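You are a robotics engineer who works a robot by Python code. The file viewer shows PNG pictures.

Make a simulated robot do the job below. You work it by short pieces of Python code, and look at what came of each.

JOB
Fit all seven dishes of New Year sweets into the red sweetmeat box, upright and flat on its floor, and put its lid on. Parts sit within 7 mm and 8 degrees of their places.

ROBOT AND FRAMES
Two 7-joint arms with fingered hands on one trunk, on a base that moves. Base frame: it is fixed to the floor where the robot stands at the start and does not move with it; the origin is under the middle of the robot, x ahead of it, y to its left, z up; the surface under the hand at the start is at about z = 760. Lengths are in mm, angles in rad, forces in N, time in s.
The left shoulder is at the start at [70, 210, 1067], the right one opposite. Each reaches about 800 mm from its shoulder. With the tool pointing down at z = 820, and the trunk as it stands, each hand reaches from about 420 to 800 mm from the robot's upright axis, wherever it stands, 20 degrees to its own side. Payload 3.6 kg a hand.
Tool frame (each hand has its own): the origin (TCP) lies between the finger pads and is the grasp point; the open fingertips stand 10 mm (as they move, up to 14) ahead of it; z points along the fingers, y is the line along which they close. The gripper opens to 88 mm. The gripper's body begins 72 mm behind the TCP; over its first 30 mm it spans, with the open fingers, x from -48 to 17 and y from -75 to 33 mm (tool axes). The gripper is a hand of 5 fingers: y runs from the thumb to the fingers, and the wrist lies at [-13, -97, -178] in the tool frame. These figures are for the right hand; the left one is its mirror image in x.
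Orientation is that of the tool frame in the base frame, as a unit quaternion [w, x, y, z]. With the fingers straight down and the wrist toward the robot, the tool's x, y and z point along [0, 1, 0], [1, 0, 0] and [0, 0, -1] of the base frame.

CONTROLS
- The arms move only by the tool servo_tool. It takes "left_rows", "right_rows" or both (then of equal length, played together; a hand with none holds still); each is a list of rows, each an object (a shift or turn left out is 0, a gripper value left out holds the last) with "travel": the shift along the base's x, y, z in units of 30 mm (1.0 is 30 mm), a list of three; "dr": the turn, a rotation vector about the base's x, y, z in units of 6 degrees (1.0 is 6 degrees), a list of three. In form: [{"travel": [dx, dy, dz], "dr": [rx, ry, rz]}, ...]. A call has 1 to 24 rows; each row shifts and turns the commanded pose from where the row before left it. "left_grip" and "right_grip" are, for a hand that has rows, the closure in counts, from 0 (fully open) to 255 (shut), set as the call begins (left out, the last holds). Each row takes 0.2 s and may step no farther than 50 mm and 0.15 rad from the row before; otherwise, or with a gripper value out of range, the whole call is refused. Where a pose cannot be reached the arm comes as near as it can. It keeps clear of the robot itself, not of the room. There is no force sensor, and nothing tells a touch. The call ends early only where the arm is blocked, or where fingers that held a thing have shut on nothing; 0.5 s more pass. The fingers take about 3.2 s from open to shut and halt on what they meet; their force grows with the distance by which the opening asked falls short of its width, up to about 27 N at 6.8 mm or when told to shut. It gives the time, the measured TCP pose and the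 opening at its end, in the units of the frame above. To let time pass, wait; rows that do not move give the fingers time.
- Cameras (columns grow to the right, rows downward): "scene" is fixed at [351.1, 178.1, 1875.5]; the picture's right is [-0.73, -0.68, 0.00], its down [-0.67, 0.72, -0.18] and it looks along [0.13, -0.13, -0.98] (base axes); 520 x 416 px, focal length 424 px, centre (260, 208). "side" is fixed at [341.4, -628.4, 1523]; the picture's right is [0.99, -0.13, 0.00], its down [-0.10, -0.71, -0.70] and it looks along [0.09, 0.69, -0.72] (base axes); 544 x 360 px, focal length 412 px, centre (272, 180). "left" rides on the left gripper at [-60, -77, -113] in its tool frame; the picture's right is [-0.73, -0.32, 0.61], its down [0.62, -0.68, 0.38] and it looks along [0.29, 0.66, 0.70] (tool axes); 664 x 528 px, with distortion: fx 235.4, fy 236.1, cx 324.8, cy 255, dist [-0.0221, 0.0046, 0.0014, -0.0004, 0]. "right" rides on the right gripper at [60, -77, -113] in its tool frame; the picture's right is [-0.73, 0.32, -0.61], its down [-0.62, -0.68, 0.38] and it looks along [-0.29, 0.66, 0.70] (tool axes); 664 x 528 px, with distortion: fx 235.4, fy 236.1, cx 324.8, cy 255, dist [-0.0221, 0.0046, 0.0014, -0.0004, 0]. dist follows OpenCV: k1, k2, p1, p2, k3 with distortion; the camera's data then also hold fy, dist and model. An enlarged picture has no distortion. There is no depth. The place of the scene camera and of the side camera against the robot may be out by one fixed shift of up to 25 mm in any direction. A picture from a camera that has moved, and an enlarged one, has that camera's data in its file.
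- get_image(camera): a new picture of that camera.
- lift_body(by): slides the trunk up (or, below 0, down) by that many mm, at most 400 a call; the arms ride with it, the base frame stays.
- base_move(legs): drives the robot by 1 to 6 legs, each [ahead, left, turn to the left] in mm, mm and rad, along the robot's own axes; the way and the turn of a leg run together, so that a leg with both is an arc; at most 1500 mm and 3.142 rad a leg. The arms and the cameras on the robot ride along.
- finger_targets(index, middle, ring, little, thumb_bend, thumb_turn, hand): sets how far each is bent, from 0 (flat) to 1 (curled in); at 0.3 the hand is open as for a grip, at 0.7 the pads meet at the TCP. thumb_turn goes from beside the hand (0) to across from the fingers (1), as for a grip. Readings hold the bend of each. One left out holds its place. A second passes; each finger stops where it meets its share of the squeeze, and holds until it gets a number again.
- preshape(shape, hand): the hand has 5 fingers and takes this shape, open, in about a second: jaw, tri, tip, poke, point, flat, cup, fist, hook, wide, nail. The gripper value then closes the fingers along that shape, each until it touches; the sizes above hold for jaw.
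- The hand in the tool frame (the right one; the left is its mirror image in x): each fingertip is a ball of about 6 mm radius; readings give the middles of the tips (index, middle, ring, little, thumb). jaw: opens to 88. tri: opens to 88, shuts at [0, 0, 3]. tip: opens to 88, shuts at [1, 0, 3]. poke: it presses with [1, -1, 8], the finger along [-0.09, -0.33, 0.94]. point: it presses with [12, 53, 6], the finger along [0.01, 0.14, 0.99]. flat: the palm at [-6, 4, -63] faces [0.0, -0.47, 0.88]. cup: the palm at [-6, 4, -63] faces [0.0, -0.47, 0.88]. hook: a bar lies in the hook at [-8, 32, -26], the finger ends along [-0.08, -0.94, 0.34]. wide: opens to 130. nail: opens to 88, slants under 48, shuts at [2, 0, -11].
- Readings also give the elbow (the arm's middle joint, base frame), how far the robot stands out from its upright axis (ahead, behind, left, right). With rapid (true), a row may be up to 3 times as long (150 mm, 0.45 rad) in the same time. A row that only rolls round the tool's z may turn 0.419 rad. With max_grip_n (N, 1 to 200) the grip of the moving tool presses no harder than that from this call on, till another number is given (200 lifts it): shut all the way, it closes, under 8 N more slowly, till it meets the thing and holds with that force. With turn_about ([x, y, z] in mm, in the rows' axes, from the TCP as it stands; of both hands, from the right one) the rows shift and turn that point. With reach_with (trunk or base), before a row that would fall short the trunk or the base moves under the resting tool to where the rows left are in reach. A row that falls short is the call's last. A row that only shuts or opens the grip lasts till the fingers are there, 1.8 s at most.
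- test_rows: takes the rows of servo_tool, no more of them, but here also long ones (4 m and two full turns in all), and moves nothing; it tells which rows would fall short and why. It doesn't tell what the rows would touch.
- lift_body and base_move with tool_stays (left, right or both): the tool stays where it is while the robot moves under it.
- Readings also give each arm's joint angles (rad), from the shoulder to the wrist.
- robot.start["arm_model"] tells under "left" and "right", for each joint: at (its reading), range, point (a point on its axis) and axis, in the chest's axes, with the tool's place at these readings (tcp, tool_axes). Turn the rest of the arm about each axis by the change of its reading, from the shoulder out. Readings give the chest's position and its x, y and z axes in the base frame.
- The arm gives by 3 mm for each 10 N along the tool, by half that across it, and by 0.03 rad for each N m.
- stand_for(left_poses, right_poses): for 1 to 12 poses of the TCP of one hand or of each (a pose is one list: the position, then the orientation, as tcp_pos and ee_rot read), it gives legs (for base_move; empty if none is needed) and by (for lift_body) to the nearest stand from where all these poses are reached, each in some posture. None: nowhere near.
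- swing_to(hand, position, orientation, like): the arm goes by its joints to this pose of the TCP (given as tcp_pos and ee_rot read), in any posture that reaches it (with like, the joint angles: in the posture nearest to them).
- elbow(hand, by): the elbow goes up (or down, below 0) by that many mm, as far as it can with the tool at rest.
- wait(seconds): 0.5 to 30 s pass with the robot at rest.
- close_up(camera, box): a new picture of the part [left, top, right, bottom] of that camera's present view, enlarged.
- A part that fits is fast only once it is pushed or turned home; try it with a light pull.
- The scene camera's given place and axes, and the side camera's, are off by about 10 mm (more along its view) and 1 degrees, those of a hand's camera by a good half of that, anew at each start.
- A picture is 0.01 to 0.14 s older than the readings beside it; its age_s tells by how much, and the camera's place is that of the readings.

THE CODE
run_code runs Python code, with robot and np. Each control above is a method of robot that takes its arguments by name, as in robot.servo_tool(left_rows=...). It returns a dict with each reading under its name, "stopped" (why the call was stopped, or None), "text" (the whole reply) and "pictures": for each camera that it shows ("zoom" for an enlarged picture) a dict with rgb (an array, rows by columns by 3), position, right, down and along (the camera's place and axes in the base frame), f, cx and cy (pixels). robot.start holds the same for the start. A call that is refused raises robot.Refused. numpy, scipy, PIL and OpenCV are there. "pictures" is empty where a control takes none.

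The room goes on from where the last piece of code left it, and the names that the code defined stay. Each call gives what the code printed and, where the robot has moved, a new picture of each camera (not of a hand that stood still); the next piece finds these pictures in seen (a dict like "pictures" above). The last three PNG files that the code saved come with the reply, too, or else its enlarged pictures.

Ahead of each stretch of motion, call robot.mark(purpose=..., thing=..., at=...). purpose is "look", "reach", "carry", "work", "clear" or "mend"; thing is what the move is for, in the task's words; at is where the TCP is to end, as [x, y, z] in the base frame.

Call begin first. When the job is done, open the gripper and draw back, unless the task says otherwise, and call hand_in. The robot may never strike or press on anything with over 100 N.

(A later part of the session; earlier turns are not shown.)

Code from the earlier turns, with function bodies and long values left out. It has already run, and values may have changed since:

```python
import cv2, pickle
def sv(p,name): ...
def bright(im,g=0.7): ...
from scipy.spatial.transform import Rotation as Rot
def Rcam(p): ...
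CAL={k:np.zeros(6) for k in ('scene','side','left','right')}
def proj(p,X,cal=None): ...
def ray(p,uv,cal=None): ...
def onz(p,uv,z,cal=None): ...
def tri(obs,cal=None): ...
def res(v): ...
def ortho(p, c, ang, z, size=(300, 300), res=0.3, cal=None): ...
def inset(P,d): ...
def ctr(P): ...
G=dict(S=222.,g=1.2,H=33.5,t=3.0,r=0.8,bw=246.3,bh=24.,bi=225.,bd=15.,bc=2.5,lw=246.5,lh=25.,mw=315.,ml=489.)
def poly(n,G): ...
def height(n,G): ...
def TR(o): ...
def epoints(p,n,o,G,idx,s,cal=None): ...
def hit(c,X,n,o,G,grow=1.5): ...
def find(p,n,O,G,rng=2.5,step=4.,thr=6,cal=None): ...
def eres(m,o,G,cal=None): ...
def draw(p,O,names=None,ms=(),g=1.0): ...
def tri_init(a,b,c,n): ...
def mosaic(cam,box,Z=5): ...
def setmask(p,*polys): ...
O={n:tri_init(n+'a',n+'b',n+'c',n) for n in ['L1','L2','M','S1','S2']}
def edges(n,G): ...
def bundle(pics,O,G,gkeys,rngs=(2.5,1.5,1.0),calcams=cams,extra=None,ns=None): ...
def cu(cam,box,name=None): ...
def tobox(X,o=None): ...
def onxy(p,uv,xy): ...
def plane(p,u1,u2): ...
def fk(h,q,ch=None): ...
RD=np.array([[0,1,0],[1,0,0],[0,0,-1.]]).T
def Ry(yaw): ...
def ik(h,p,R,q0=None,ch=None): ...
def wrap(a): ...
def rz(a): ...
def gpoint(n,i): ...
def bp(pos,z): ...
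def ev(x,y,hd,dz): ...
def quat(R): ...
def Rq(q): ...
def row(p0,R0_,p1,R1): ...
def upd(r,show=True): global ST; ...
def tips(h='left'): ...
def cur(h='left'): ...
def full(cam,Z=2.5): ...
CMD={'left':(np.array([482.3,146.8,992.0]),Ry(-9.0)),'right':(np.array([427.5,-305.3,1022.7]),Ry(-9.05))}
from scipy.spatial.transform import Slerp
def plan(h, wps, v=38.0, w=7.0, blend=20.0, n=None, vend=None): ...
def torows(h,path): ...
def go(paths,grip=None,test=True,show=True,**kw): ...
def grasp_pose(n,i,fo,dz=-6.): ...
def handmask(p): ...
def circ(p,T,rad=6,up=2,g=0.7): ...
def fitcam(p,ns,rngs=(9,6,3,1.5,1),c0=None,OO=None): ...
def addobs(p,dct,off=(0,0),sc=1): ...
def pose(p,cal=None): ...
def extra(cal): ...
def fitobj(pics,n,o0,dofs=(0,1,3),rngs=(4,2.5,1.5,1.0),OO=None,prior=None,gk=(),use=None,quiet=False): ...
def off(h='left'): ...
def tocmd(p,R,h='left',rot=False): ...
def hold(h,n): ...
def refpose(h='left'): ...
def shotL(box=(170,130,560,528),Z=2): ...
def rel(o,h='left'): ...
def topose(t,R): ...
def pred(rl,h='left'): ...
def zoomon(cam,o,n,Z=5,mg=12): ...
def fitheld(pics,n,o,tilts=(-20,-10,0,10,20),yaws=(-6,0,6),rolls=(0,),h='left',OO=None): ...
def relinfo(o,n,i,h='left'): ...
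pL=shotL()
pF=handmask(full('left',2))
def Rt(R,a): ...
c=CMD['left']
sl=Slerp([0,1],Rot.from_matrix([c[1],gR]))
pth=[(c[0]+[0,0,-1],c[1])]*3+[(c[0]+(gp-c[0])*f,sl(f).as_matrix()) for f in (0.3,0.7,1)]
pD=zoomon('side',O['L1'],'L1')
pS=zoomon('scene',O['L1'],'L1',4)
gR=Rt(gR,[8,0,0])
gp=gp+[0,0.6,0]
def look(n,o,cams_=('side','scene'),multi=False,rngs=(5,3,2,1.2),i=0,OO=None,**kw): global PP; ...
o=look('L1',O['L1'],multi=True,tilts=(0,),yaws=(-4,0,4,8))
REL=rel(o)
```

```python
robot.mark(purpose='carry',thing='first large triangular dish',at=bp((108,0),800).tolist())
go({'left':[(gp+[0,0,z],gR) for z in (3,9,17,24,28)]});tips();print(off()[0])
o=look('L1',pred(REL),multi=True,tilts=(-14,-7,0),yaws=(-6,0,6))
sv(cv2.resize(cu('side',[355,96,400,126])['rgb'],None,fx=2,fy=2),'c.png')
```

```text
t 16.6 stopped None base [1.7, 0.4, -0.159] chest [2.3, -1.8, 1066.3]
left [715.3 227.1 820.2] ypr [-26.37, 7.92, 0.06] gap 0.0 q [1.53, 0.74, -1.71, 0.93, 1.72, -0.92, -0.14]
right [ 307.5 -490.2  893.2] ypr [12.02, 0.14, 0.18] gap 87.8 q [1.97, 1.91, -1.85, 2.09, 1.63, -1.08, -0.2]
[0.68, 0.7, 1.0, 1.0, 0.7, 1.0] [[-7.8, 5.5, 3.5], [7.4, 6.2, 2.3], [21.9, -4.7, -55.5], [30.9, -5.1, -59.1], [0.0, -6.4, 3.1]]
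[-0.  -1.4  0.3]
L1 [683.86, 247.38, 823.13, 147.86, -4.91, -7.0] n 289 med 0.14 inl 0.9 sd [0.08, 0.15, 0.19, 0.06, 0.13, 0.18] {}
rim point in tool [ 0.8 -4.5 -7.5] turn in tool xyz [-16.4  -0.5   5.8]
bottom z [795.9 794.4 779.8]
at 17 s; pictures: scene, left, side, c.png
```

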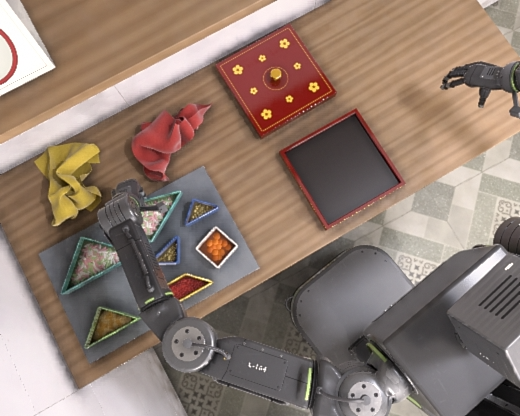

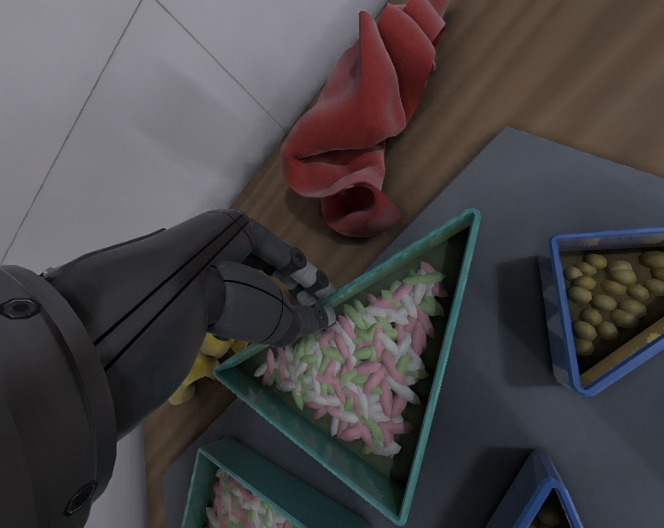

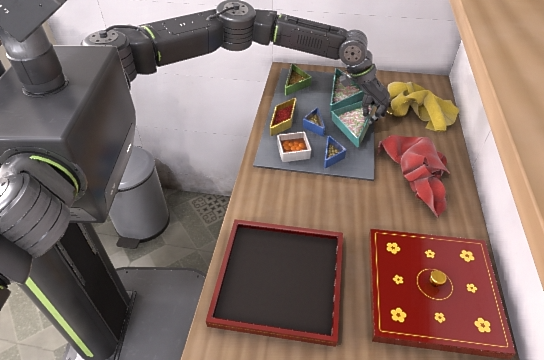

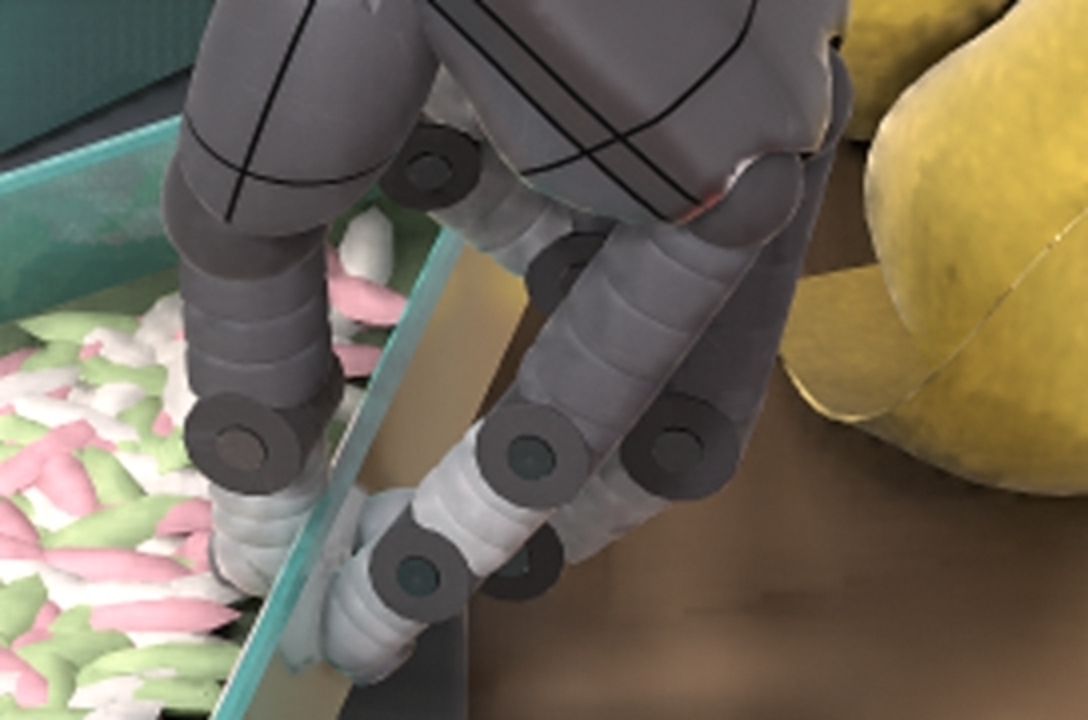

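```python
REL=rel(o);HD=33.4;ZF=O['box'][2]-G['bd'];ZT=ZF+HD;print(ZF,ZT)
a_=G['S']/4
NOM={'L1':(4/3,0,180),'L2':(0,4/3,-90),'S2':(0,-2/3,90),'P':(.5,-1.5,-90),'M':(-4/3,-4/3,-135),'Q':(-1,0,-45),'S1':(-5/3,1,0)}
def slot(n,du=0,dv=0,dz=0,dy=0):
    u,v,y=NOM[n];return np.r_[bp((u*a_+du,v*a_+dv),ZT+dz),wrap(O['box'][3]+y+dy),0,0]
def inbox(n,o):
    s=slot(n);d=rz(-O['box'][3])@(o[:2]-s[:2]);tl=rz(-O['box'][3])@o[4:6]
    return np.round([d[0],d[1],o[2]-s[2],wrap(o[3]-s[3]),tl[0],tl[1]],2)
def tcpfor(o,rl):
    t,R=TR(o);Rt_=R@rl[1].T;return t-Rt_@rl[0],Rt_
def lev(o,z,dy=0): return np.r_[o[:2],z,o[3]+dy,0,0]
w=[tcpfor(lev(o,858),REL),tcpfor(slot('L1',-4,60,52),REL),tcpfor(slot('L1',-4,0,23),REL)]
robot.mark(purpose='carry',thing='first large triangular dish',at=tcpfor(slot('L1'),REL)[0].tolist())
go({'left':plan('left',w,v=32)});tips();print(off()[0])
o=look('L1',pred(REL),('side','scene'),multi=True,tilts=(-4,0,4),yaws=(-4,0,4));print(inbox('L1',o).tolist())
sv(draw(PP[0],dict(L1=o)),'a.png');sv(draw(PP[1],dict(L1=o)),'b.png')
```

```text
772.894856527259 806.294856527259
t 21.7 stopped None base [1.7, 0.4, -0.159] chest [2.1, -1.8, 1065.1]
left [ 507.2 -224.5  821.1] ypr [-10.95, 16.73, 1.43] gap 0.0 q [1.58, -0.16, -1.75, 1.08, 1.31, -1.31, 1.26]
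right [ 306.6 -491.7  892.8] ypr [12.02, 0.13, 0.34] gap 87.8 q [1.97, 1.91, -1.85, 2.09, 1.62, -1.09, -0.19]
[0.67, 0.7, 1.0, 1.0, 0.7, 1.0] [[-7.8, 5.5, 3.5], [7.4, 6.2, 2.3], [21.9, -4.7, -55.5], [30.9, -5.1, -59.1], [0.0, -6.4, 3.1]]
[-0.3 -2.   0.3]
L1 [472.04, -213.15, 828.15, 164.0, -0.39, 0.1] n 235 med 0.11 inl 0.83 sd [0.08, 0.1, 0.19, 0.07, 0.23, 0.24] {}
rim point in tool [ 1.6 -4.5 -6. ] turn in tool xyz [-16.8  -1.1   4.9]
bottom z [795.5 794.  794.7]
[-4.04, -1.83, 21.85, 0.99, -0.4, -0.02]
at 22 s; pictures: scene, left, side, a.png, b.png
```

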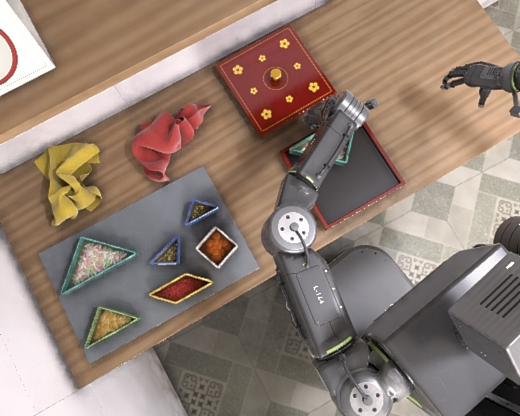

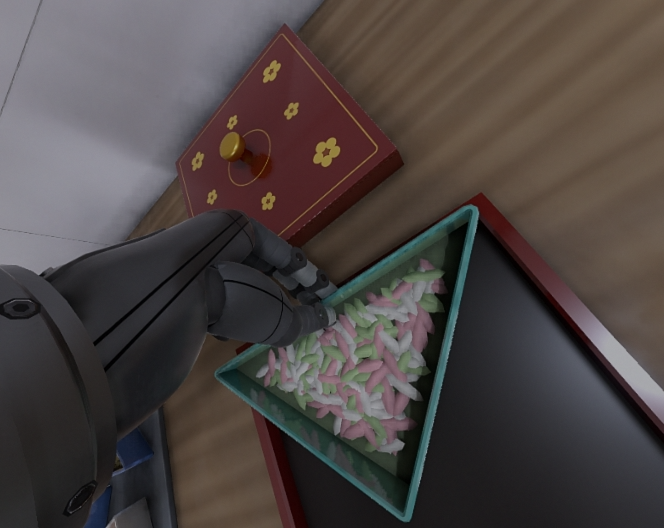

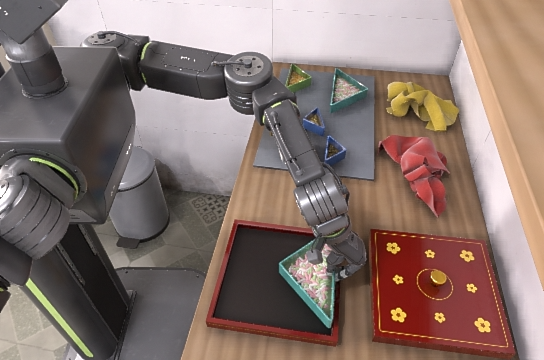

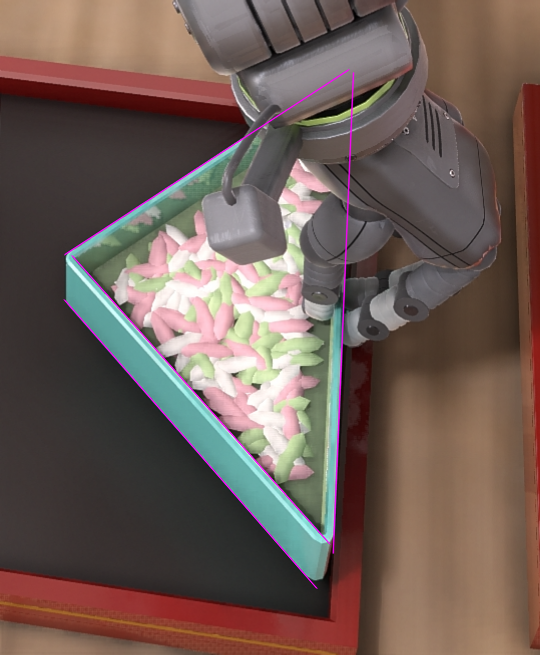

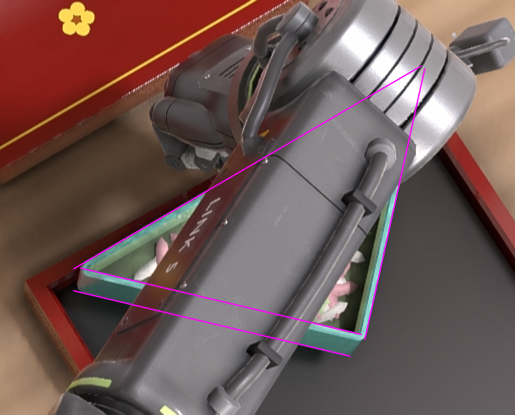

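```python
def cmdfor(o_now,o_tgt,h='left'):
    t0_,R0_=TR(o_now);t1,R1=TR(o_tgt);D=R1@R0_.T;p,R=CMD[h]
    return t1+D@(p-t0_),D@R
def lower(n,o,steps,**kw):
    pth=[cmdfor(o,slot(n,*s)) for s in steps]
    go({'left':pth},**kw);tips();print(off()[0])
REL=rel(o)
lower('L1',o,[(-3,-1,19,0.5),(-2,0,12),(-1,0,5),(0.3,0,1.5),(0.9,0,-0.3)])
o=look('L1',pred(REL));print(inbox('L1',o).tolist())
sv(draw(PP[0],dict(L1=o)),'a.png')
```

```text
t 23.2 stopped None base [1.7, 0.4, -0.159] chest [2.0, -1.9, 1065.1]
left [ 512.7 -224.9  800.4] ypr [-11.55, 16.36, 1.79] gap 0.0 q [1.54, -0.18, -1.77, 1.03, 1.28, -1.28, 1.24]
right [ 306.6 -491.7  892.8] ypr [12.02, 0.13, 0.34] gap 87.8 q [1.97, 1.91, -1.85, 2.09, 1.62, -1.09, -0.19]
[0.68, 0.7, 1.0, 1.0, 0.7, 1.0] [[-7.8, 5.5, 3.5], [7.4, 6.2, 2.3], [21.9, -4.7, -55.5], [30.9, -5.1, -59.1], [0.0, -6.4, 3.1]]
[ 0.1 -2.2  1.7]
L1 [477.46, -212.48, 806.51, 163.03, -0.18, -0.19] n 235 med 0.09 inl 0.82 sd [0.08, 0.1, 0.19, 0.07, 0.23, 0.24] {}
rim point in tool [ 2.  -4.6 -5.1] turn in tool xyz [-16.7  -1.1   5.1]
bottom z [773.5 773.  772.8]
[0.95, 0.4, 0.21, 0.01, -0.11, -0.24]
at 23 s; pictures: scene, left, side, a.png
```

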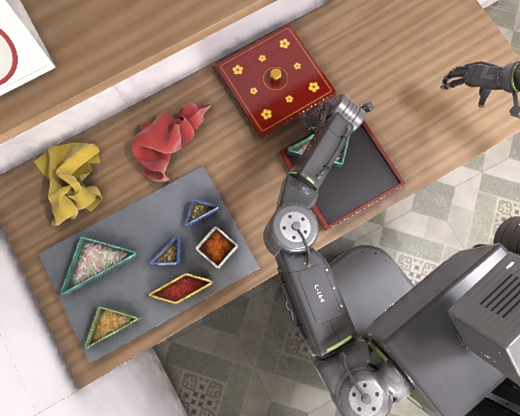

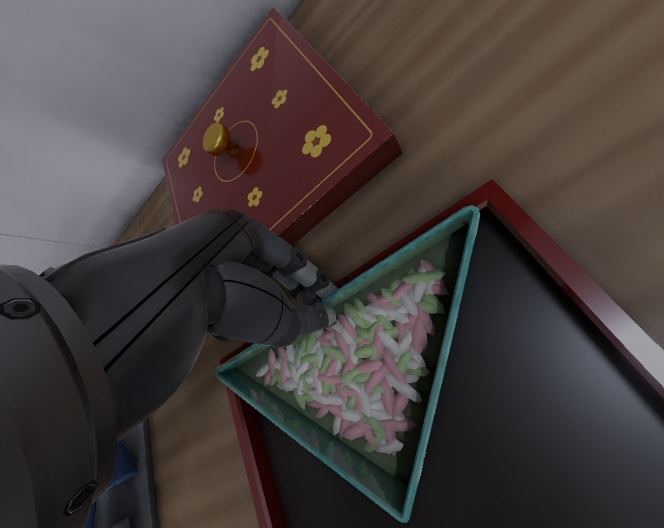

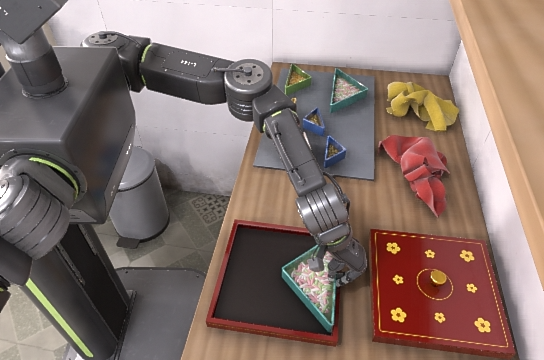

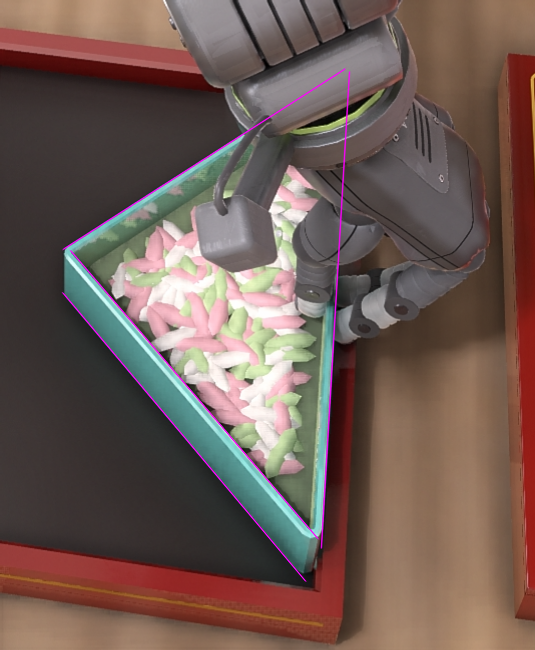

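```python
O['L1']=np.r_[o[:2],ZT,o[3],0,0]
def gpose(o,n,i,fo,pitch,depth=11.5):
    g,an=gpoint(n,i);R=Rt(Ry(wrap(o[3]+an+fo)),[pitch,0,0])
    c=np.r_[o[:2]+rz(o[3])@g,o[2]-depth]
    return c-R@[0,-0.7,3.2],R
def reach(p,R,h='left'):
    t=robot.test_rows(**{h+'_rows':[row(*CMD[h],p,R)]})['text'].split('\n')[0]
    pp=np.r_[rz(9.1)@p[:2],p[2]];q,er,mg=ik(h,pp,Rot.from_euler('z',9.1,degrees=True).as_matrix()@R)
    return t[:260],round(mg,2),np.round(q,2).tolist()
for n,i,fo,ps in [('L2',0,180,(-12,-18,-24)),('S2',0,0,(4,)),('P',2,0,(8,)),('M',2,0,(12,)),('Q',0,180,(-10,-16)),('S1',0,180,(-4,-8))]:
    for pt in ps:
        print(n,pt,'pick',reach(*gpose(O[n]+[0,0,50,0,0,0],n,i,fo,pt)))
        print(n,pt,'place',reach(*gpose(slot(n,0,0,45),n,i,fo,pt)))
```

```text
L2 -12 pick ('every row is in reach', np.float64(0.81), [1.34, 1.29, -1.5, 1.18, 1.93, -0.6, -0.48])
L2 -12 place ('every row is in reach', np.float64(0.45), [1.21, 0.6, -1.33, 1.77, 1.82, -0.97, -0.74])
L2 -18 pick ('every row is in reach', np.float64(0.82), [1.24, 1.34, -1.44, 1.23, 2.04, -0.48, -0.58])
L2 -18 place ('every row is in reach', np.float64(0.5), [1.16, 0.63, -1.3, 1.76, 1.91, -0.91, -0.85])
L2 -24 pick ('every row is in reach', np.float64(0.66), [1.07, 1.36, -1.28, 1.27, 2.2, -0.37, -0.76])
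L2 -24 place ('every row is in reach', np.float64(0.56), [1.12, 0.66, -1.3, 1.75, 2.04, -0.85, -0.98])
S2 4 pick ('every row is in reach', np.float64(0.43), [1.69, 1.24, -1.85, 1.79, 1.15, -0.98, 0.85])
S2 4 place ('every row is in reach', np.float64(0.37), [1.43, 0.02, -1.52, 1.44, 1.6, -1.05, -0.34])
P 8 pick ('every row is in reach', np.float64(0.44), [1.75, 1.49, -1.87, 1.96, 1.35, -0.97, 0.39])
P 8 place ('every row is in reach', np.float64(0.15), [1.49, -0.25, -1.59, 1.04, 1.73, -1.08, -0.47])
M 12 pick ('every row is in reach', np.float64(0.35), [1.67, 1.33, -1.82, 1.18, 1.43, -1.06, 0.54])
M 12 place ('every row is in reach', np.float64(0.22), [1.54, -0.19, -1.64, 1.49, 1.56, -1.07, -0.04])
Q -10 pick ('every row is in reach', np.float64(0.01), [1.92, 1.24, -2.25, 2.5, 0.49, -1.29, 1.71])
Q -10 place ('every row is in reach', np.float64(0.21), [1.53, 0.38, -1.79, 2.3, 0.6, -1.07, 1.28])
Q -16 pick ('left hand would fall short: row 1 (row 1: joint 4 at its end (1 is at the shoulder); short by 23.0 mm and 0.035 rad; the last pose is in reach with the trunk moved by 50.0 mm; with reach_with the robot looks for a place from which the rows are in reach)', np.float64(0.0), [1.85, 1.24, -2.25, 2.51, 0.34, -1.32, 1.77])
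Q -16 place ('every row is in reach', np.float64(0.17), [1.46, 0.43, -1.79, 2.35, 0.42, -1.07, 1.32])
S1 -4 pick ('every row is in reach', np.float64(0.53), [1.64, 1.09, -1.83, 1.96, 0.93, -0.89, 0.98])
S1 -4 place ('every row is in reach', np.float64(0.18), [2.25, -0.17, -2.14, 2.33, 1.06, -1.16, 2.52])
S1 -8 pick ('every row is in reach', np.float64(0.52), [1.61, 1.12, -1.83, 2.0, 0.81, -0.85, 1.06])
S1 -8 place ('every row is in reach', np.float64(0.16), [2.27, -0.23, -2.15, 2.35, 1.01, -1.2, 2.62])
at 23 s; pictures: scene, side
```

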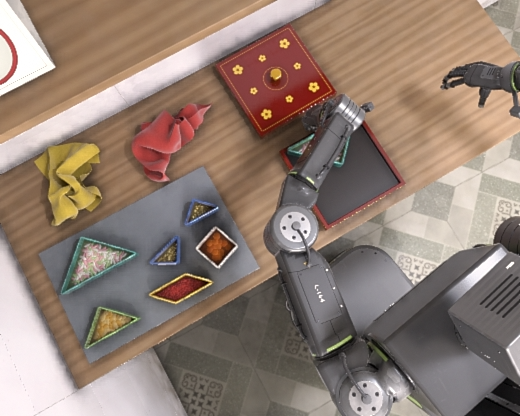

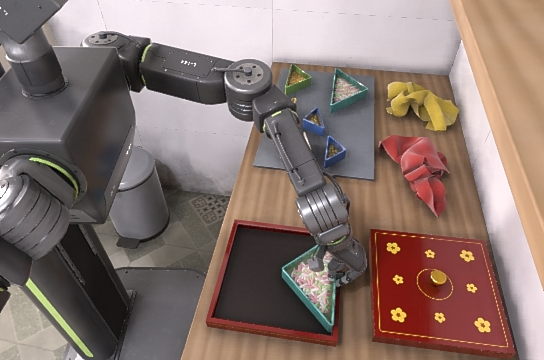

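```python
def up(pr,z,d=(0,0)): return (pr[0]+[d[0],d[1],z],pr[1])
def release(thing,g=208,side=(0,0)):
    c=CMD['left'];robot.mark(purpose='clear',thing=thing,at=(c[0]+[0,0,30]).tolist())
    s=np.array(side,float)
    go({'left':[c,up(c,0.7,s*0.3),up(c,2,s)]},grip={'left':g},show=False)
def chain(h,*segs):
    keep=CMD[h];out=[]
    for wps,kw in segs:
        out+=plan(h,wps,**kw);CMD[h]=out[-1]
    CMD[h]=keep;return out
def approach(n,i,fo,pitch,thing,g=200,depth=11.5,zc=850):
    gr=gpose(O[n],n,i,fo,pitch,depth);c=CMD['left']
    robot.mark(purpose='reach',thing=thing,at=gr[0].tolist())
    d=gr[0]-c[0];d[2]=0;d/=np.linalg.norm(d)
    pth=[up(c,8),up(c,24)];CMD['left']=pth[-1]
    pth+=plan('left',[(np.r_[(c[0]+20*d)[:2],zc],c[1]),(np.r_[(gr[0]-25*d)[:2],zc],gr[1]),up(gr,27)],v=42,w=7.5)
    CMD['left']=c
    pth+=[up(gr,16),up(gr,7),up(gr,2),gr]
    go({'left':pth},grip={'left':g});tips();print(off()[0]);relinfo(O[n],n,i)
    return gr
release('first large triangular dish')
gr=approach('L2',0,180,-18,'second large triangular dish')
def survey(ns):
    global PB
    PB=[mosaic('scene',[270,100,415,240],5),mosaic('side',[198,200,355,352],5)]
    O['box']=fitobj(PB,'box',O['box'],(0,1,3),(1.5,1,0.8))
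    for n in ns:
        O[n]=fitobj(PB,n,O[n],range(6),(3,2,1.2,0.8),quiet=True);print(n,inbox(n,O[n]).tolist(),fitobj.score)
    im,_=ortho(PB[0],O['box'],O['box'][3],ZT,(270,270),0.3);sv(im,'a.png')
survey(['L1'])
```

```text
t 32.1 stopped None base [1.7, 0.4, -0.159] chest [1.5, -1.6, 1066.6]
left [667.1 425.5 793.1] ypr [-17.64, -18.02, 0.08] gap 18.0 q [1.3, 1.29, -1.67, 1.17, 2.36, -0.35, -0.85]
right [ 307.2 -489.8  892.8] ypr [12.02, 0.14, 0.18] gap 87.8 q [1.99, 1.91, -1.87, 2.08, 1.62, -1.09, -0.19]
[0.61, 0.62, 0.95, 0.96, 0.62, 1.0] [[-8.8, 15.1, 3.1], [7.5, 15.1, 3.0], [21.5, -5.2, -46.0], [30.3, -7.7, -51.9], [-0.1, -15.8, 3.4]]
[ 1.1 -2.4  1. ]
rim point in tool [ 2.   0.9 -7.4] turn in tool xyz [18.  -0.1  0.1]
bottom z [767. 767. 767.]
box [406.28, -191.2, 786.8, -16.99, 0.0, 0.0] n 308 med 0.08 inl 1.0 sd [0.05, 0.06, 0.03] {}
L1 [0.66, 0.15, -1.71, -0.21, 0.06, 0.19] 298
at 32 s; pictures: scene, left, side, a.png
```

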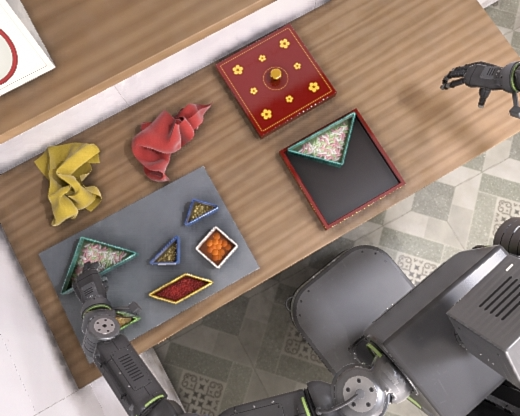

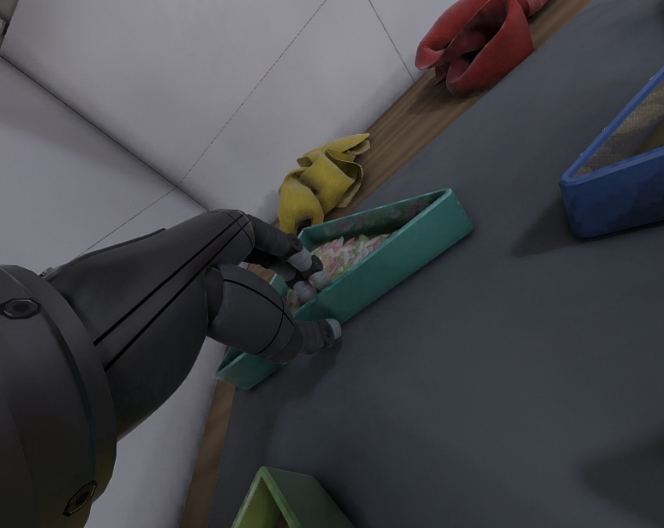

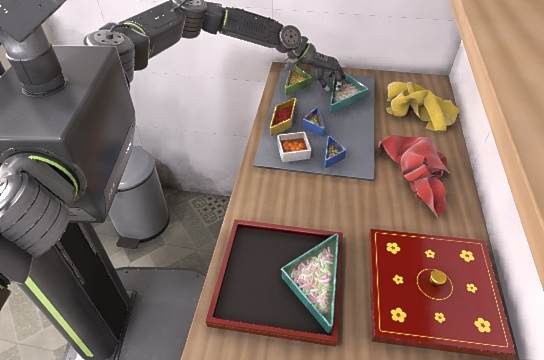

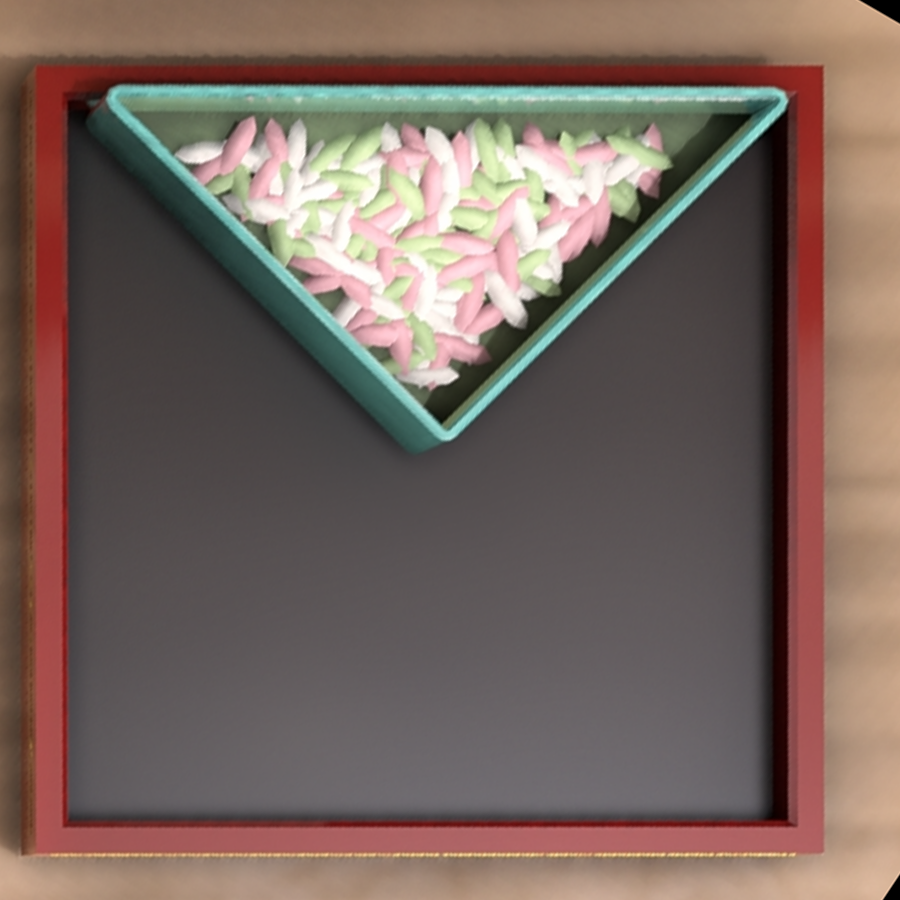

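```python
ZT=804.6;HD=32.
CMD['left']=(CMD['left'][0]+[0.4,-2.0,0.6],CMD['left'][1])
def pick(n,i,fo,pitch,thing,F=12,depth=10,lift=(3,9,17,24,28)):
    global REL
    gr=gpose(O[n],n,i,fo,pitch,depth)
    go({'left':[gr]*4},grip={'left':255},max_grip_n=F,show=False);tips();print(off()[0])
    REL=rel(O[n])
    robot.mark(purpose='carry',thing=thing,at=tcpfor(slot(n),REL)[0].tolist())
    go({'left':[up(gr,z) for z in lift]});tips();print(off()[0])
pick('L2',0,180,-18,'second large triangular dish',13)
o=look('L2',pred(REL),multi=True,tilts=(-7,0,7,14),yaws=(-6,0,6))
sv(cv2.resize(draw(PP[0],dict(L2=o)),None,fx=1.6,fy=1.6),'a.png');sv(draw(PP[1],dict(L2=o)),'b.png')
```

```text
[0.69, 0.7, 0.97, 0.98, 0.7, 1.0] [[-6.8, 5.6, 2.6], [7.1, 5.6, 2.6], [20.4, -5.8, -48.9], [30.3, -6.9, -54.3], [0.3, -6.2, 1.7]]
[0.4 1.2 0.3]
t 35.1 stopped None base [1.7, 0.4, -0.159] chest [1.7, 0.7, 1068.4]
left [666.8 427.7 820. ] ypr [-17.72, -17.76, 0.14] gap 0.0 q [1.44, 1.31, -1.78, 1.21, 2.29, -0.38, -0.75]
right [ 307.4 -489.6  892.8] ypr [12.02, 0.14, 0.18] gap 87.8 q [1.99, 1.91, -1.87, 2.09, 1.62, -1.09, -0.2]
[0.69, 0.69, 1.0, 1.0, 0.7, 1.0] [[-8.9, 6.9, 4.3], [7.0, 6.9, 3.1], [20.9, -5.0, -54.8], [31.1, -4.9, -59.5], [0.3, -6.2, 1.7]]
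[ 0.8 -0.2 -1.6]
L2 [698.27, 416.79, 819.63, -20.32, 1.03, 10.8] n 313 med 0.09 inl 0.92 sd [0.08, 0.13, 0.14, 0.05, 0.11, 0.13] {}
rim point in tool [ 0.9  1.5 -5.7] turn in tool xyz [28.3 -3.1  2.2]
bottom z [788.  798.  774.2]
at 35 s; pictures: scene, left, side, a.png, b.png
```

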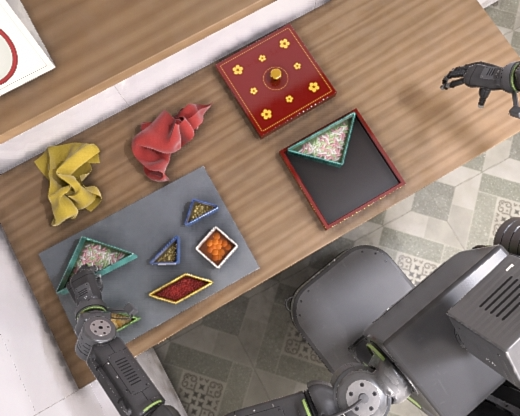

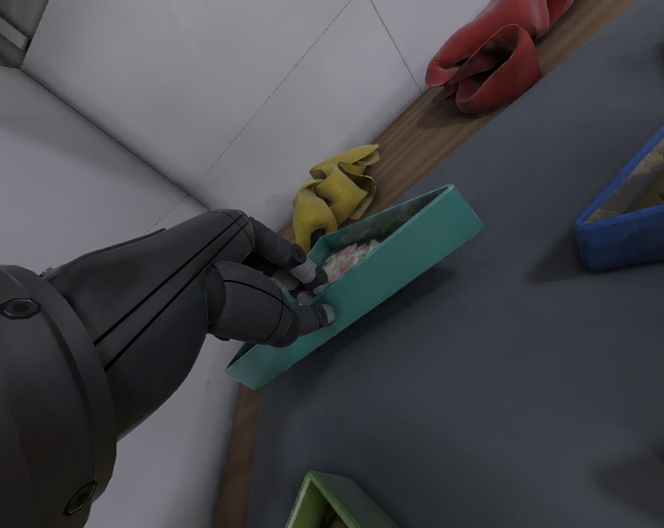

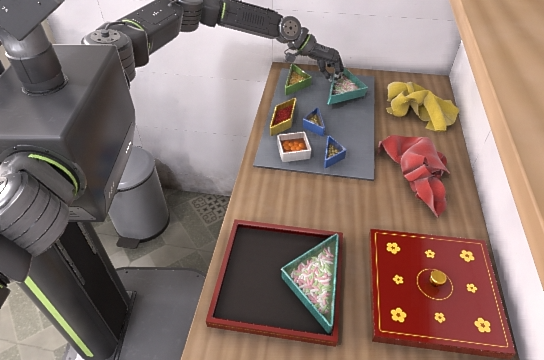

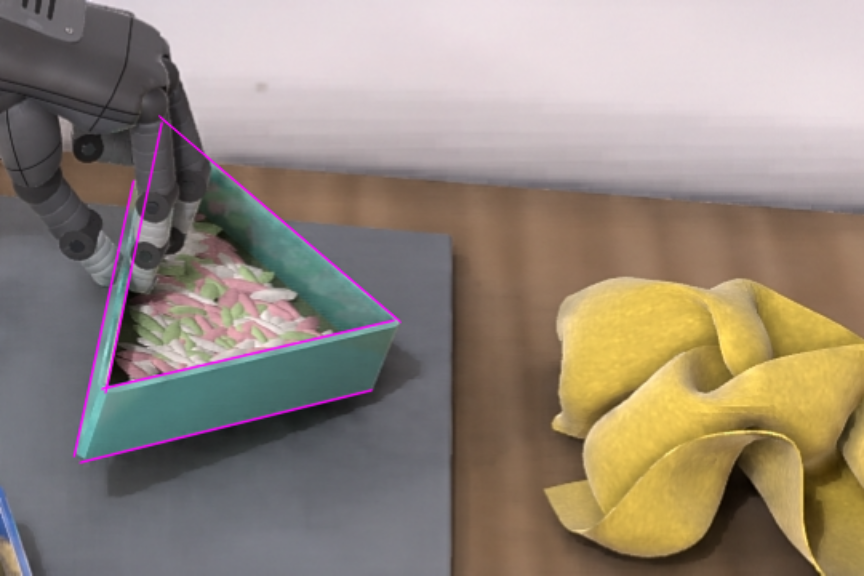

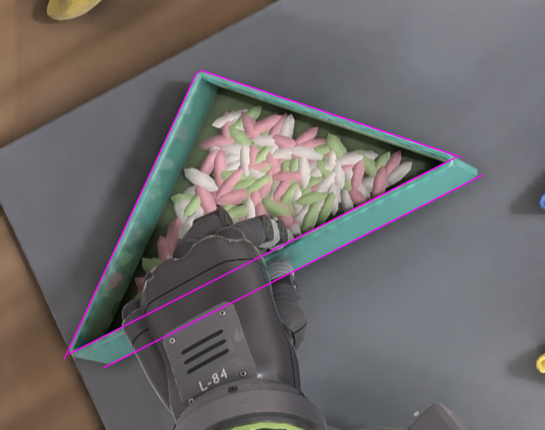

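```python
def relinfo(o,n,i,h='left'):
    t,Rr_=rel(o,h);g,an=gpoint(n,i);R0_=RD.T@Rot.from_euler('z',-an,degrees=True).as_matrix()
    D=Rr_@R0_.T
    if np.trace(D)<1: D=Rr_@(R0_@Rot.from_euler('z',180,degrees=True).as_matrix()).T
    t2,R=TR(o);P=inset(poly(n,G),2)
    print('rim point in tool',t+Rr_@np.r_[g,0],'turn in tool xyz',np.degrees(Rot.from_matrix(D).as_rotvec()),'bottom z',(np.c_[P,-HD*np.ones(len(P))]@R.T+t2)[:,2])
def carry(n,o,tgt,i=0,zc=860,cams_=('side','scene')):
    global REL
    REL=rel(o);s=slot(n,*tgt);d=s[:2]-o[:2];d/=np.linalg.norm(d)
    m=s.copy();m[:2]-=45*d;m[2]=zc
    go({'left':plan('left',[tcpfor(lev(o,zc-3),REL),tcpfor(m,REL),tcpfor(s,REL)],v=33,w=6.5)});tips();print(off()[0])
    o=look(n,pred(REL),cams_,multi=True,i=i,tilts=(-4,0,4),yaws=(-4,0,4));print(inbox(n,o).tolist());REL=rel(o)
    sv(draw(PP[0],{n:o}),'a.png');sv(draw(PP[1],{n:o}),'b.png')
    return o
o=carry('L2',o,(-5,-2.5,42))
```

```text
t 40.0 stopped None base [1.7, 0.4, -0.159] chest [2.1, -0.7, 1067.4]
left [430.9 -90.7 841.3] ypr [-105.2, -28.0, 2.98] gap 0.0 q [1.35, 0.73, -1.65, 1.83, 2.36, -0.55, -1.22]
right [ 306.1 -489.9  891.4] ypr [12.02, 0.13, 0.34] gap 87.8 q [1.99, 1.91, -1.87, 2.09, 1.62, -1.09, -0.2]
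[0.69, 0.69, 1.0, 1.0, 0.7, 1.0] [[-7.8, 5.6, 4.7], [7.9, 7.0, 4.2], [20.9, -3.5, -54.2], [31.1, -4.9, -59.5], [1.3, -5.4, 2.0]]
[-0.3 -0.2  0.4]
L2 [422.07, -126.08, 846.74, -106.26, 0.93, -0.67] n 329 med 0.11 inl 0.95 sd [0.07, 0.06, 0.11, 0.05, 0.17, 0.11] {}
rim point in tool [ 1.6  4.8 -4.3] turn in tool xyz [29.  -2.8  1.9] bottom z [816.1 814.7 813.4]
[-3.93, -6.38, 42.14, 0.73, 1.08, -0.37]
at 40 s; pictures: scene, left, side, a.png, b.png
```

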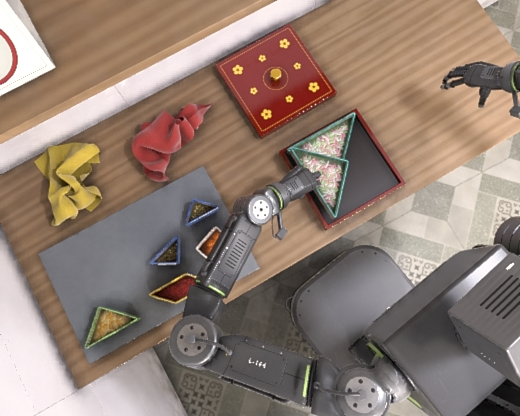

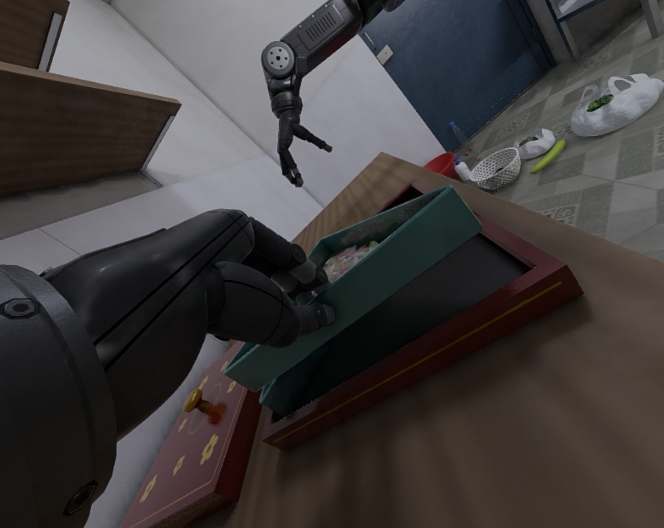

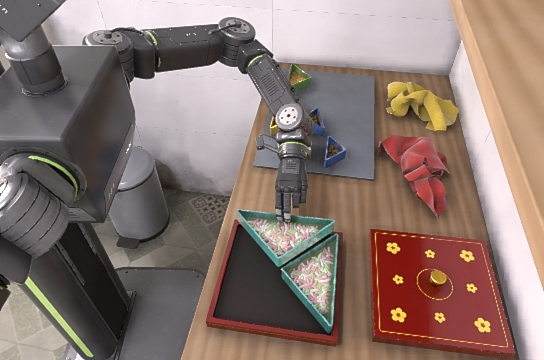

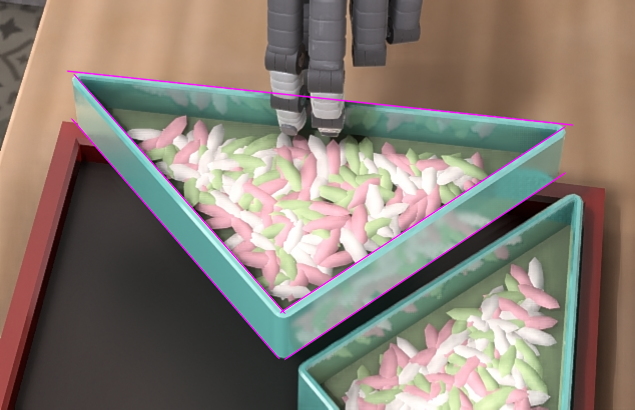

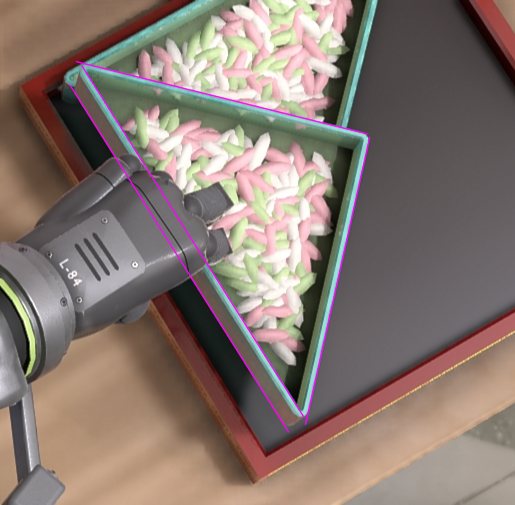

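```python
lower('L2',o,[(-4,-3.5,41),(-4,-2,37),(-4,-2,28),(-4,-2,17),(-3.5,-1.7,7),(-1.5,-0.5,2.5),(0.7,0.3,1.0),(1.8,0.6,-0.2)])
o=look('L2',pred(REL));print(inbox('L2',o).tolist())
O['L2']=o;survey(['L1','L2'])
```

```text
t 42.2 stopped None base [1.7, 0.4, -0.159] chest [1.9, -1.7, 1068.6]
left [438.6 -85.8 798.6] ypr [-105.66, -29.29, 2.21] gap 0.0 q [1.21, 0.7, -1.6, 1.72, 2.4, -0.6, -1.38]
right [ 305.9 -490.   891.4] ypr [12.02, 0.13, 0.34] gap 87.8 q [1.99, 1.91, -1.87, 2.09, 1.62, -1.09, -0.2]
[0.69, 0.69, 1.0, 1.0, 0.7, 1.0] [[-7.8, 5.6, 4.7], [7.9, 7.0, 4.2], [20.9, -3.5, -54.2], [31.1, -4.9, -59.5], [1.3, -5.4, 2.0]]
[-0.5 -0.1  0.7]
L2 [428.06, -121.93, 804.43, -107.57, -0.13, 0.17] n 258 med 0.08 inl 0.94 sd [0.08, 0.07, 0.13, 0.06, 0.18, 0.13] {}
rim point in tool [ 0.9  5.8 -3.3] turn in tool xyz [29.1 -2.8  2.4] bottom z [772.1 772.5 772.6]
[0.59, -0.67, -0.17, -0.58, -0.17, 0.12]
box [406.29, -191.12, 786.8, -16.98, 0.0, 0.0] n 258 med 0.06 inl 0.98 sd [0.05, 0.07, 0.04] {}
L1 [0.74, -0.03, -0.16, -0.26, -0.21, 0.19] 267
L2 [0.62, -0.75, -0.16, -0.58, -0.14, 0.12] 248
at 42 s; pictures: scene, left, side, a.png
```

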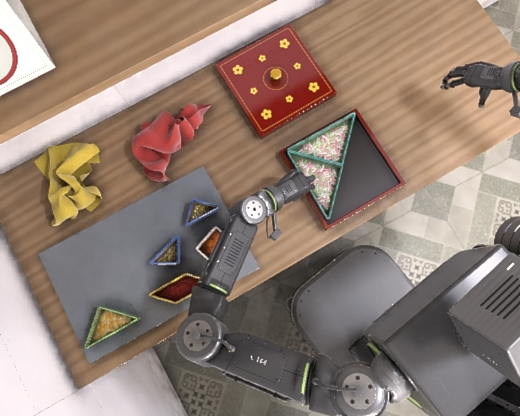

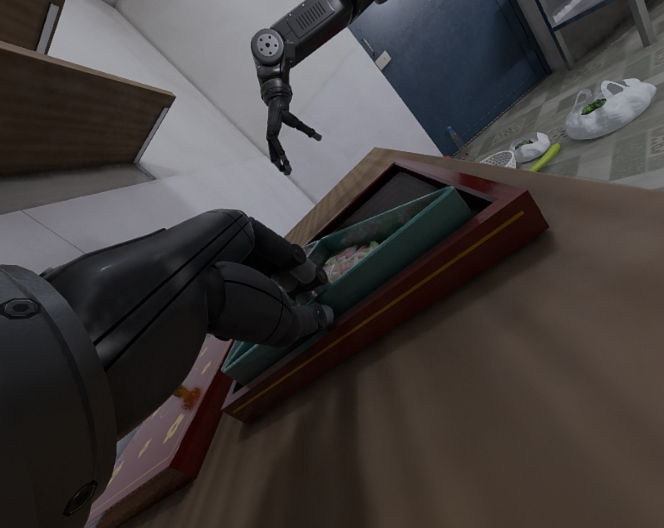

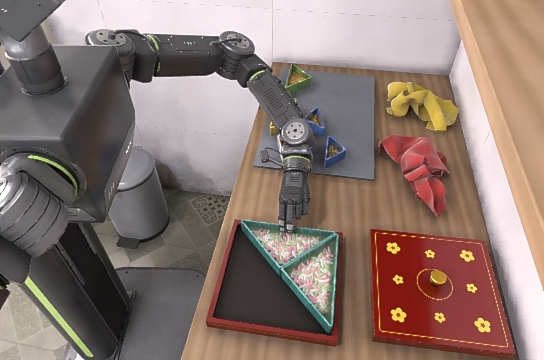

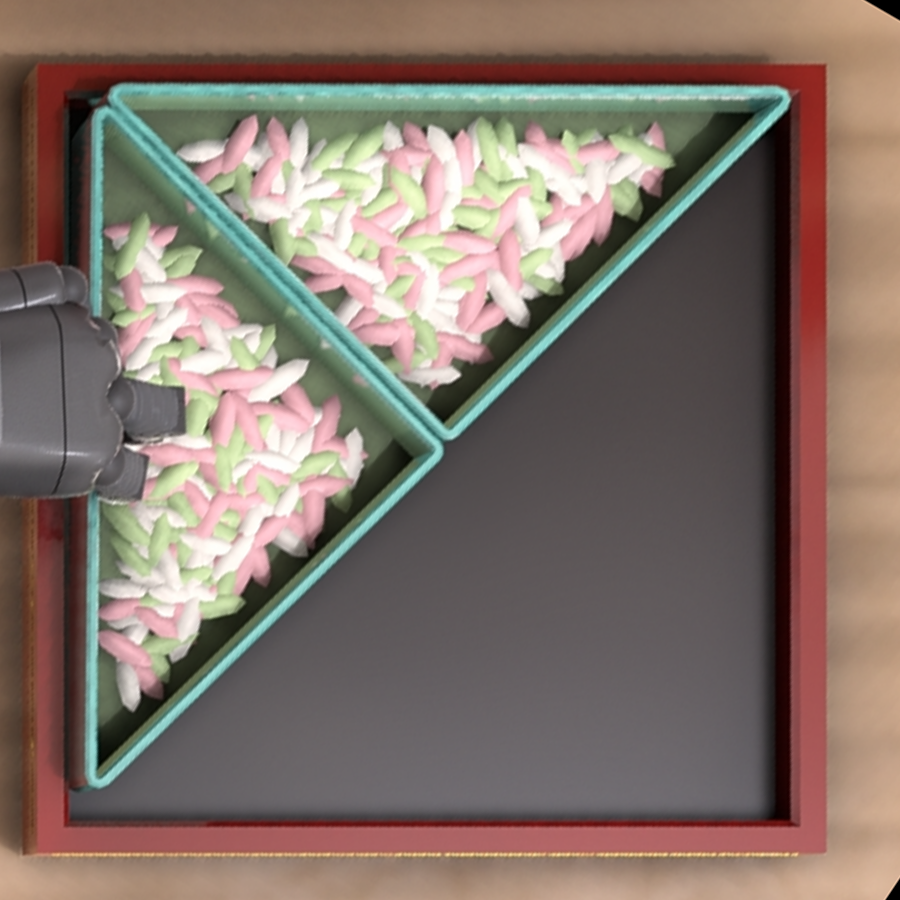

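```python
lower('L2',o,[(1.5,0.2,0,-0.2),(2.4,1.0,0,0.1)],show=False)
BIAS=np.array([1.6,-0.6,0])
_gp=gpose
def gpose(*a,**k):
    p,R=_gp(*a,**k);return p+BIAS,R
release('second large triangular dish')
gr=approach('S2',0,0,5,'first small triangular dish',g=204,depth=11)
survey(['L1','L2'])
```

```text
[0.7, 0.69, 1.0, 1.0, 0.7, 1.0] [[-6.6, 6.7, 3.5], [9.8, 6.3, 4.5], [20.9, -3.5, -54.2], [31.1, -4.9, -59.5], [1.5, -5.8, 1.6]]
[-1.9 -1.7  0.6]
t 50.8 stopped None base [1.7, 0.4, -0.159] chest [1.1, -0.1, 1065.5]
left [594.6 274.6 793.8] ypr [-1.13, 5.27, 0.03] gap 16.6 q [1.84, 1.16, -2.18, 1.74, 1.14, -0.8, 0.95]
right [ 307.3 -490.4  891.7] ypr [12.02, 0.14, 0.18] gap 87.8 q [1.99, 1.91, -1.86, 2.08, 1.62, -1.1, -0.19]
[0.63, 0.62, 0.95, 0.96, 0.63, 1.0] [[-7.3, 14.4, 3.1], [7.2, 13.7, 2.5], [20.9, -5.7, -45.8], [31.3, -6.7, -51.5], [-0.1, -15.8, 2.5]]
[-1.1 -1.1  1.3]
rim point in tool [ 1.7 -2.1 -6.4] turn in tool xyz [-5.3 -0.  -0.1] bottom z [768.4 768.4 768.4]
box [406.28, -191.17, 786.8, -16.99, 0.0, 0.0] n 265 med 0.07 inl 0.98 sd [0.05, 0.07, 0.04] {}
L1 [0.8, -0.02, -0.25, -0.23, -0.22, 0.07] 267
L2 [2.12, -0.04, -0.24, -0.22, -0.03, 0.12] 264
at 51 s; pictures: scene, left, side, a.png
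```

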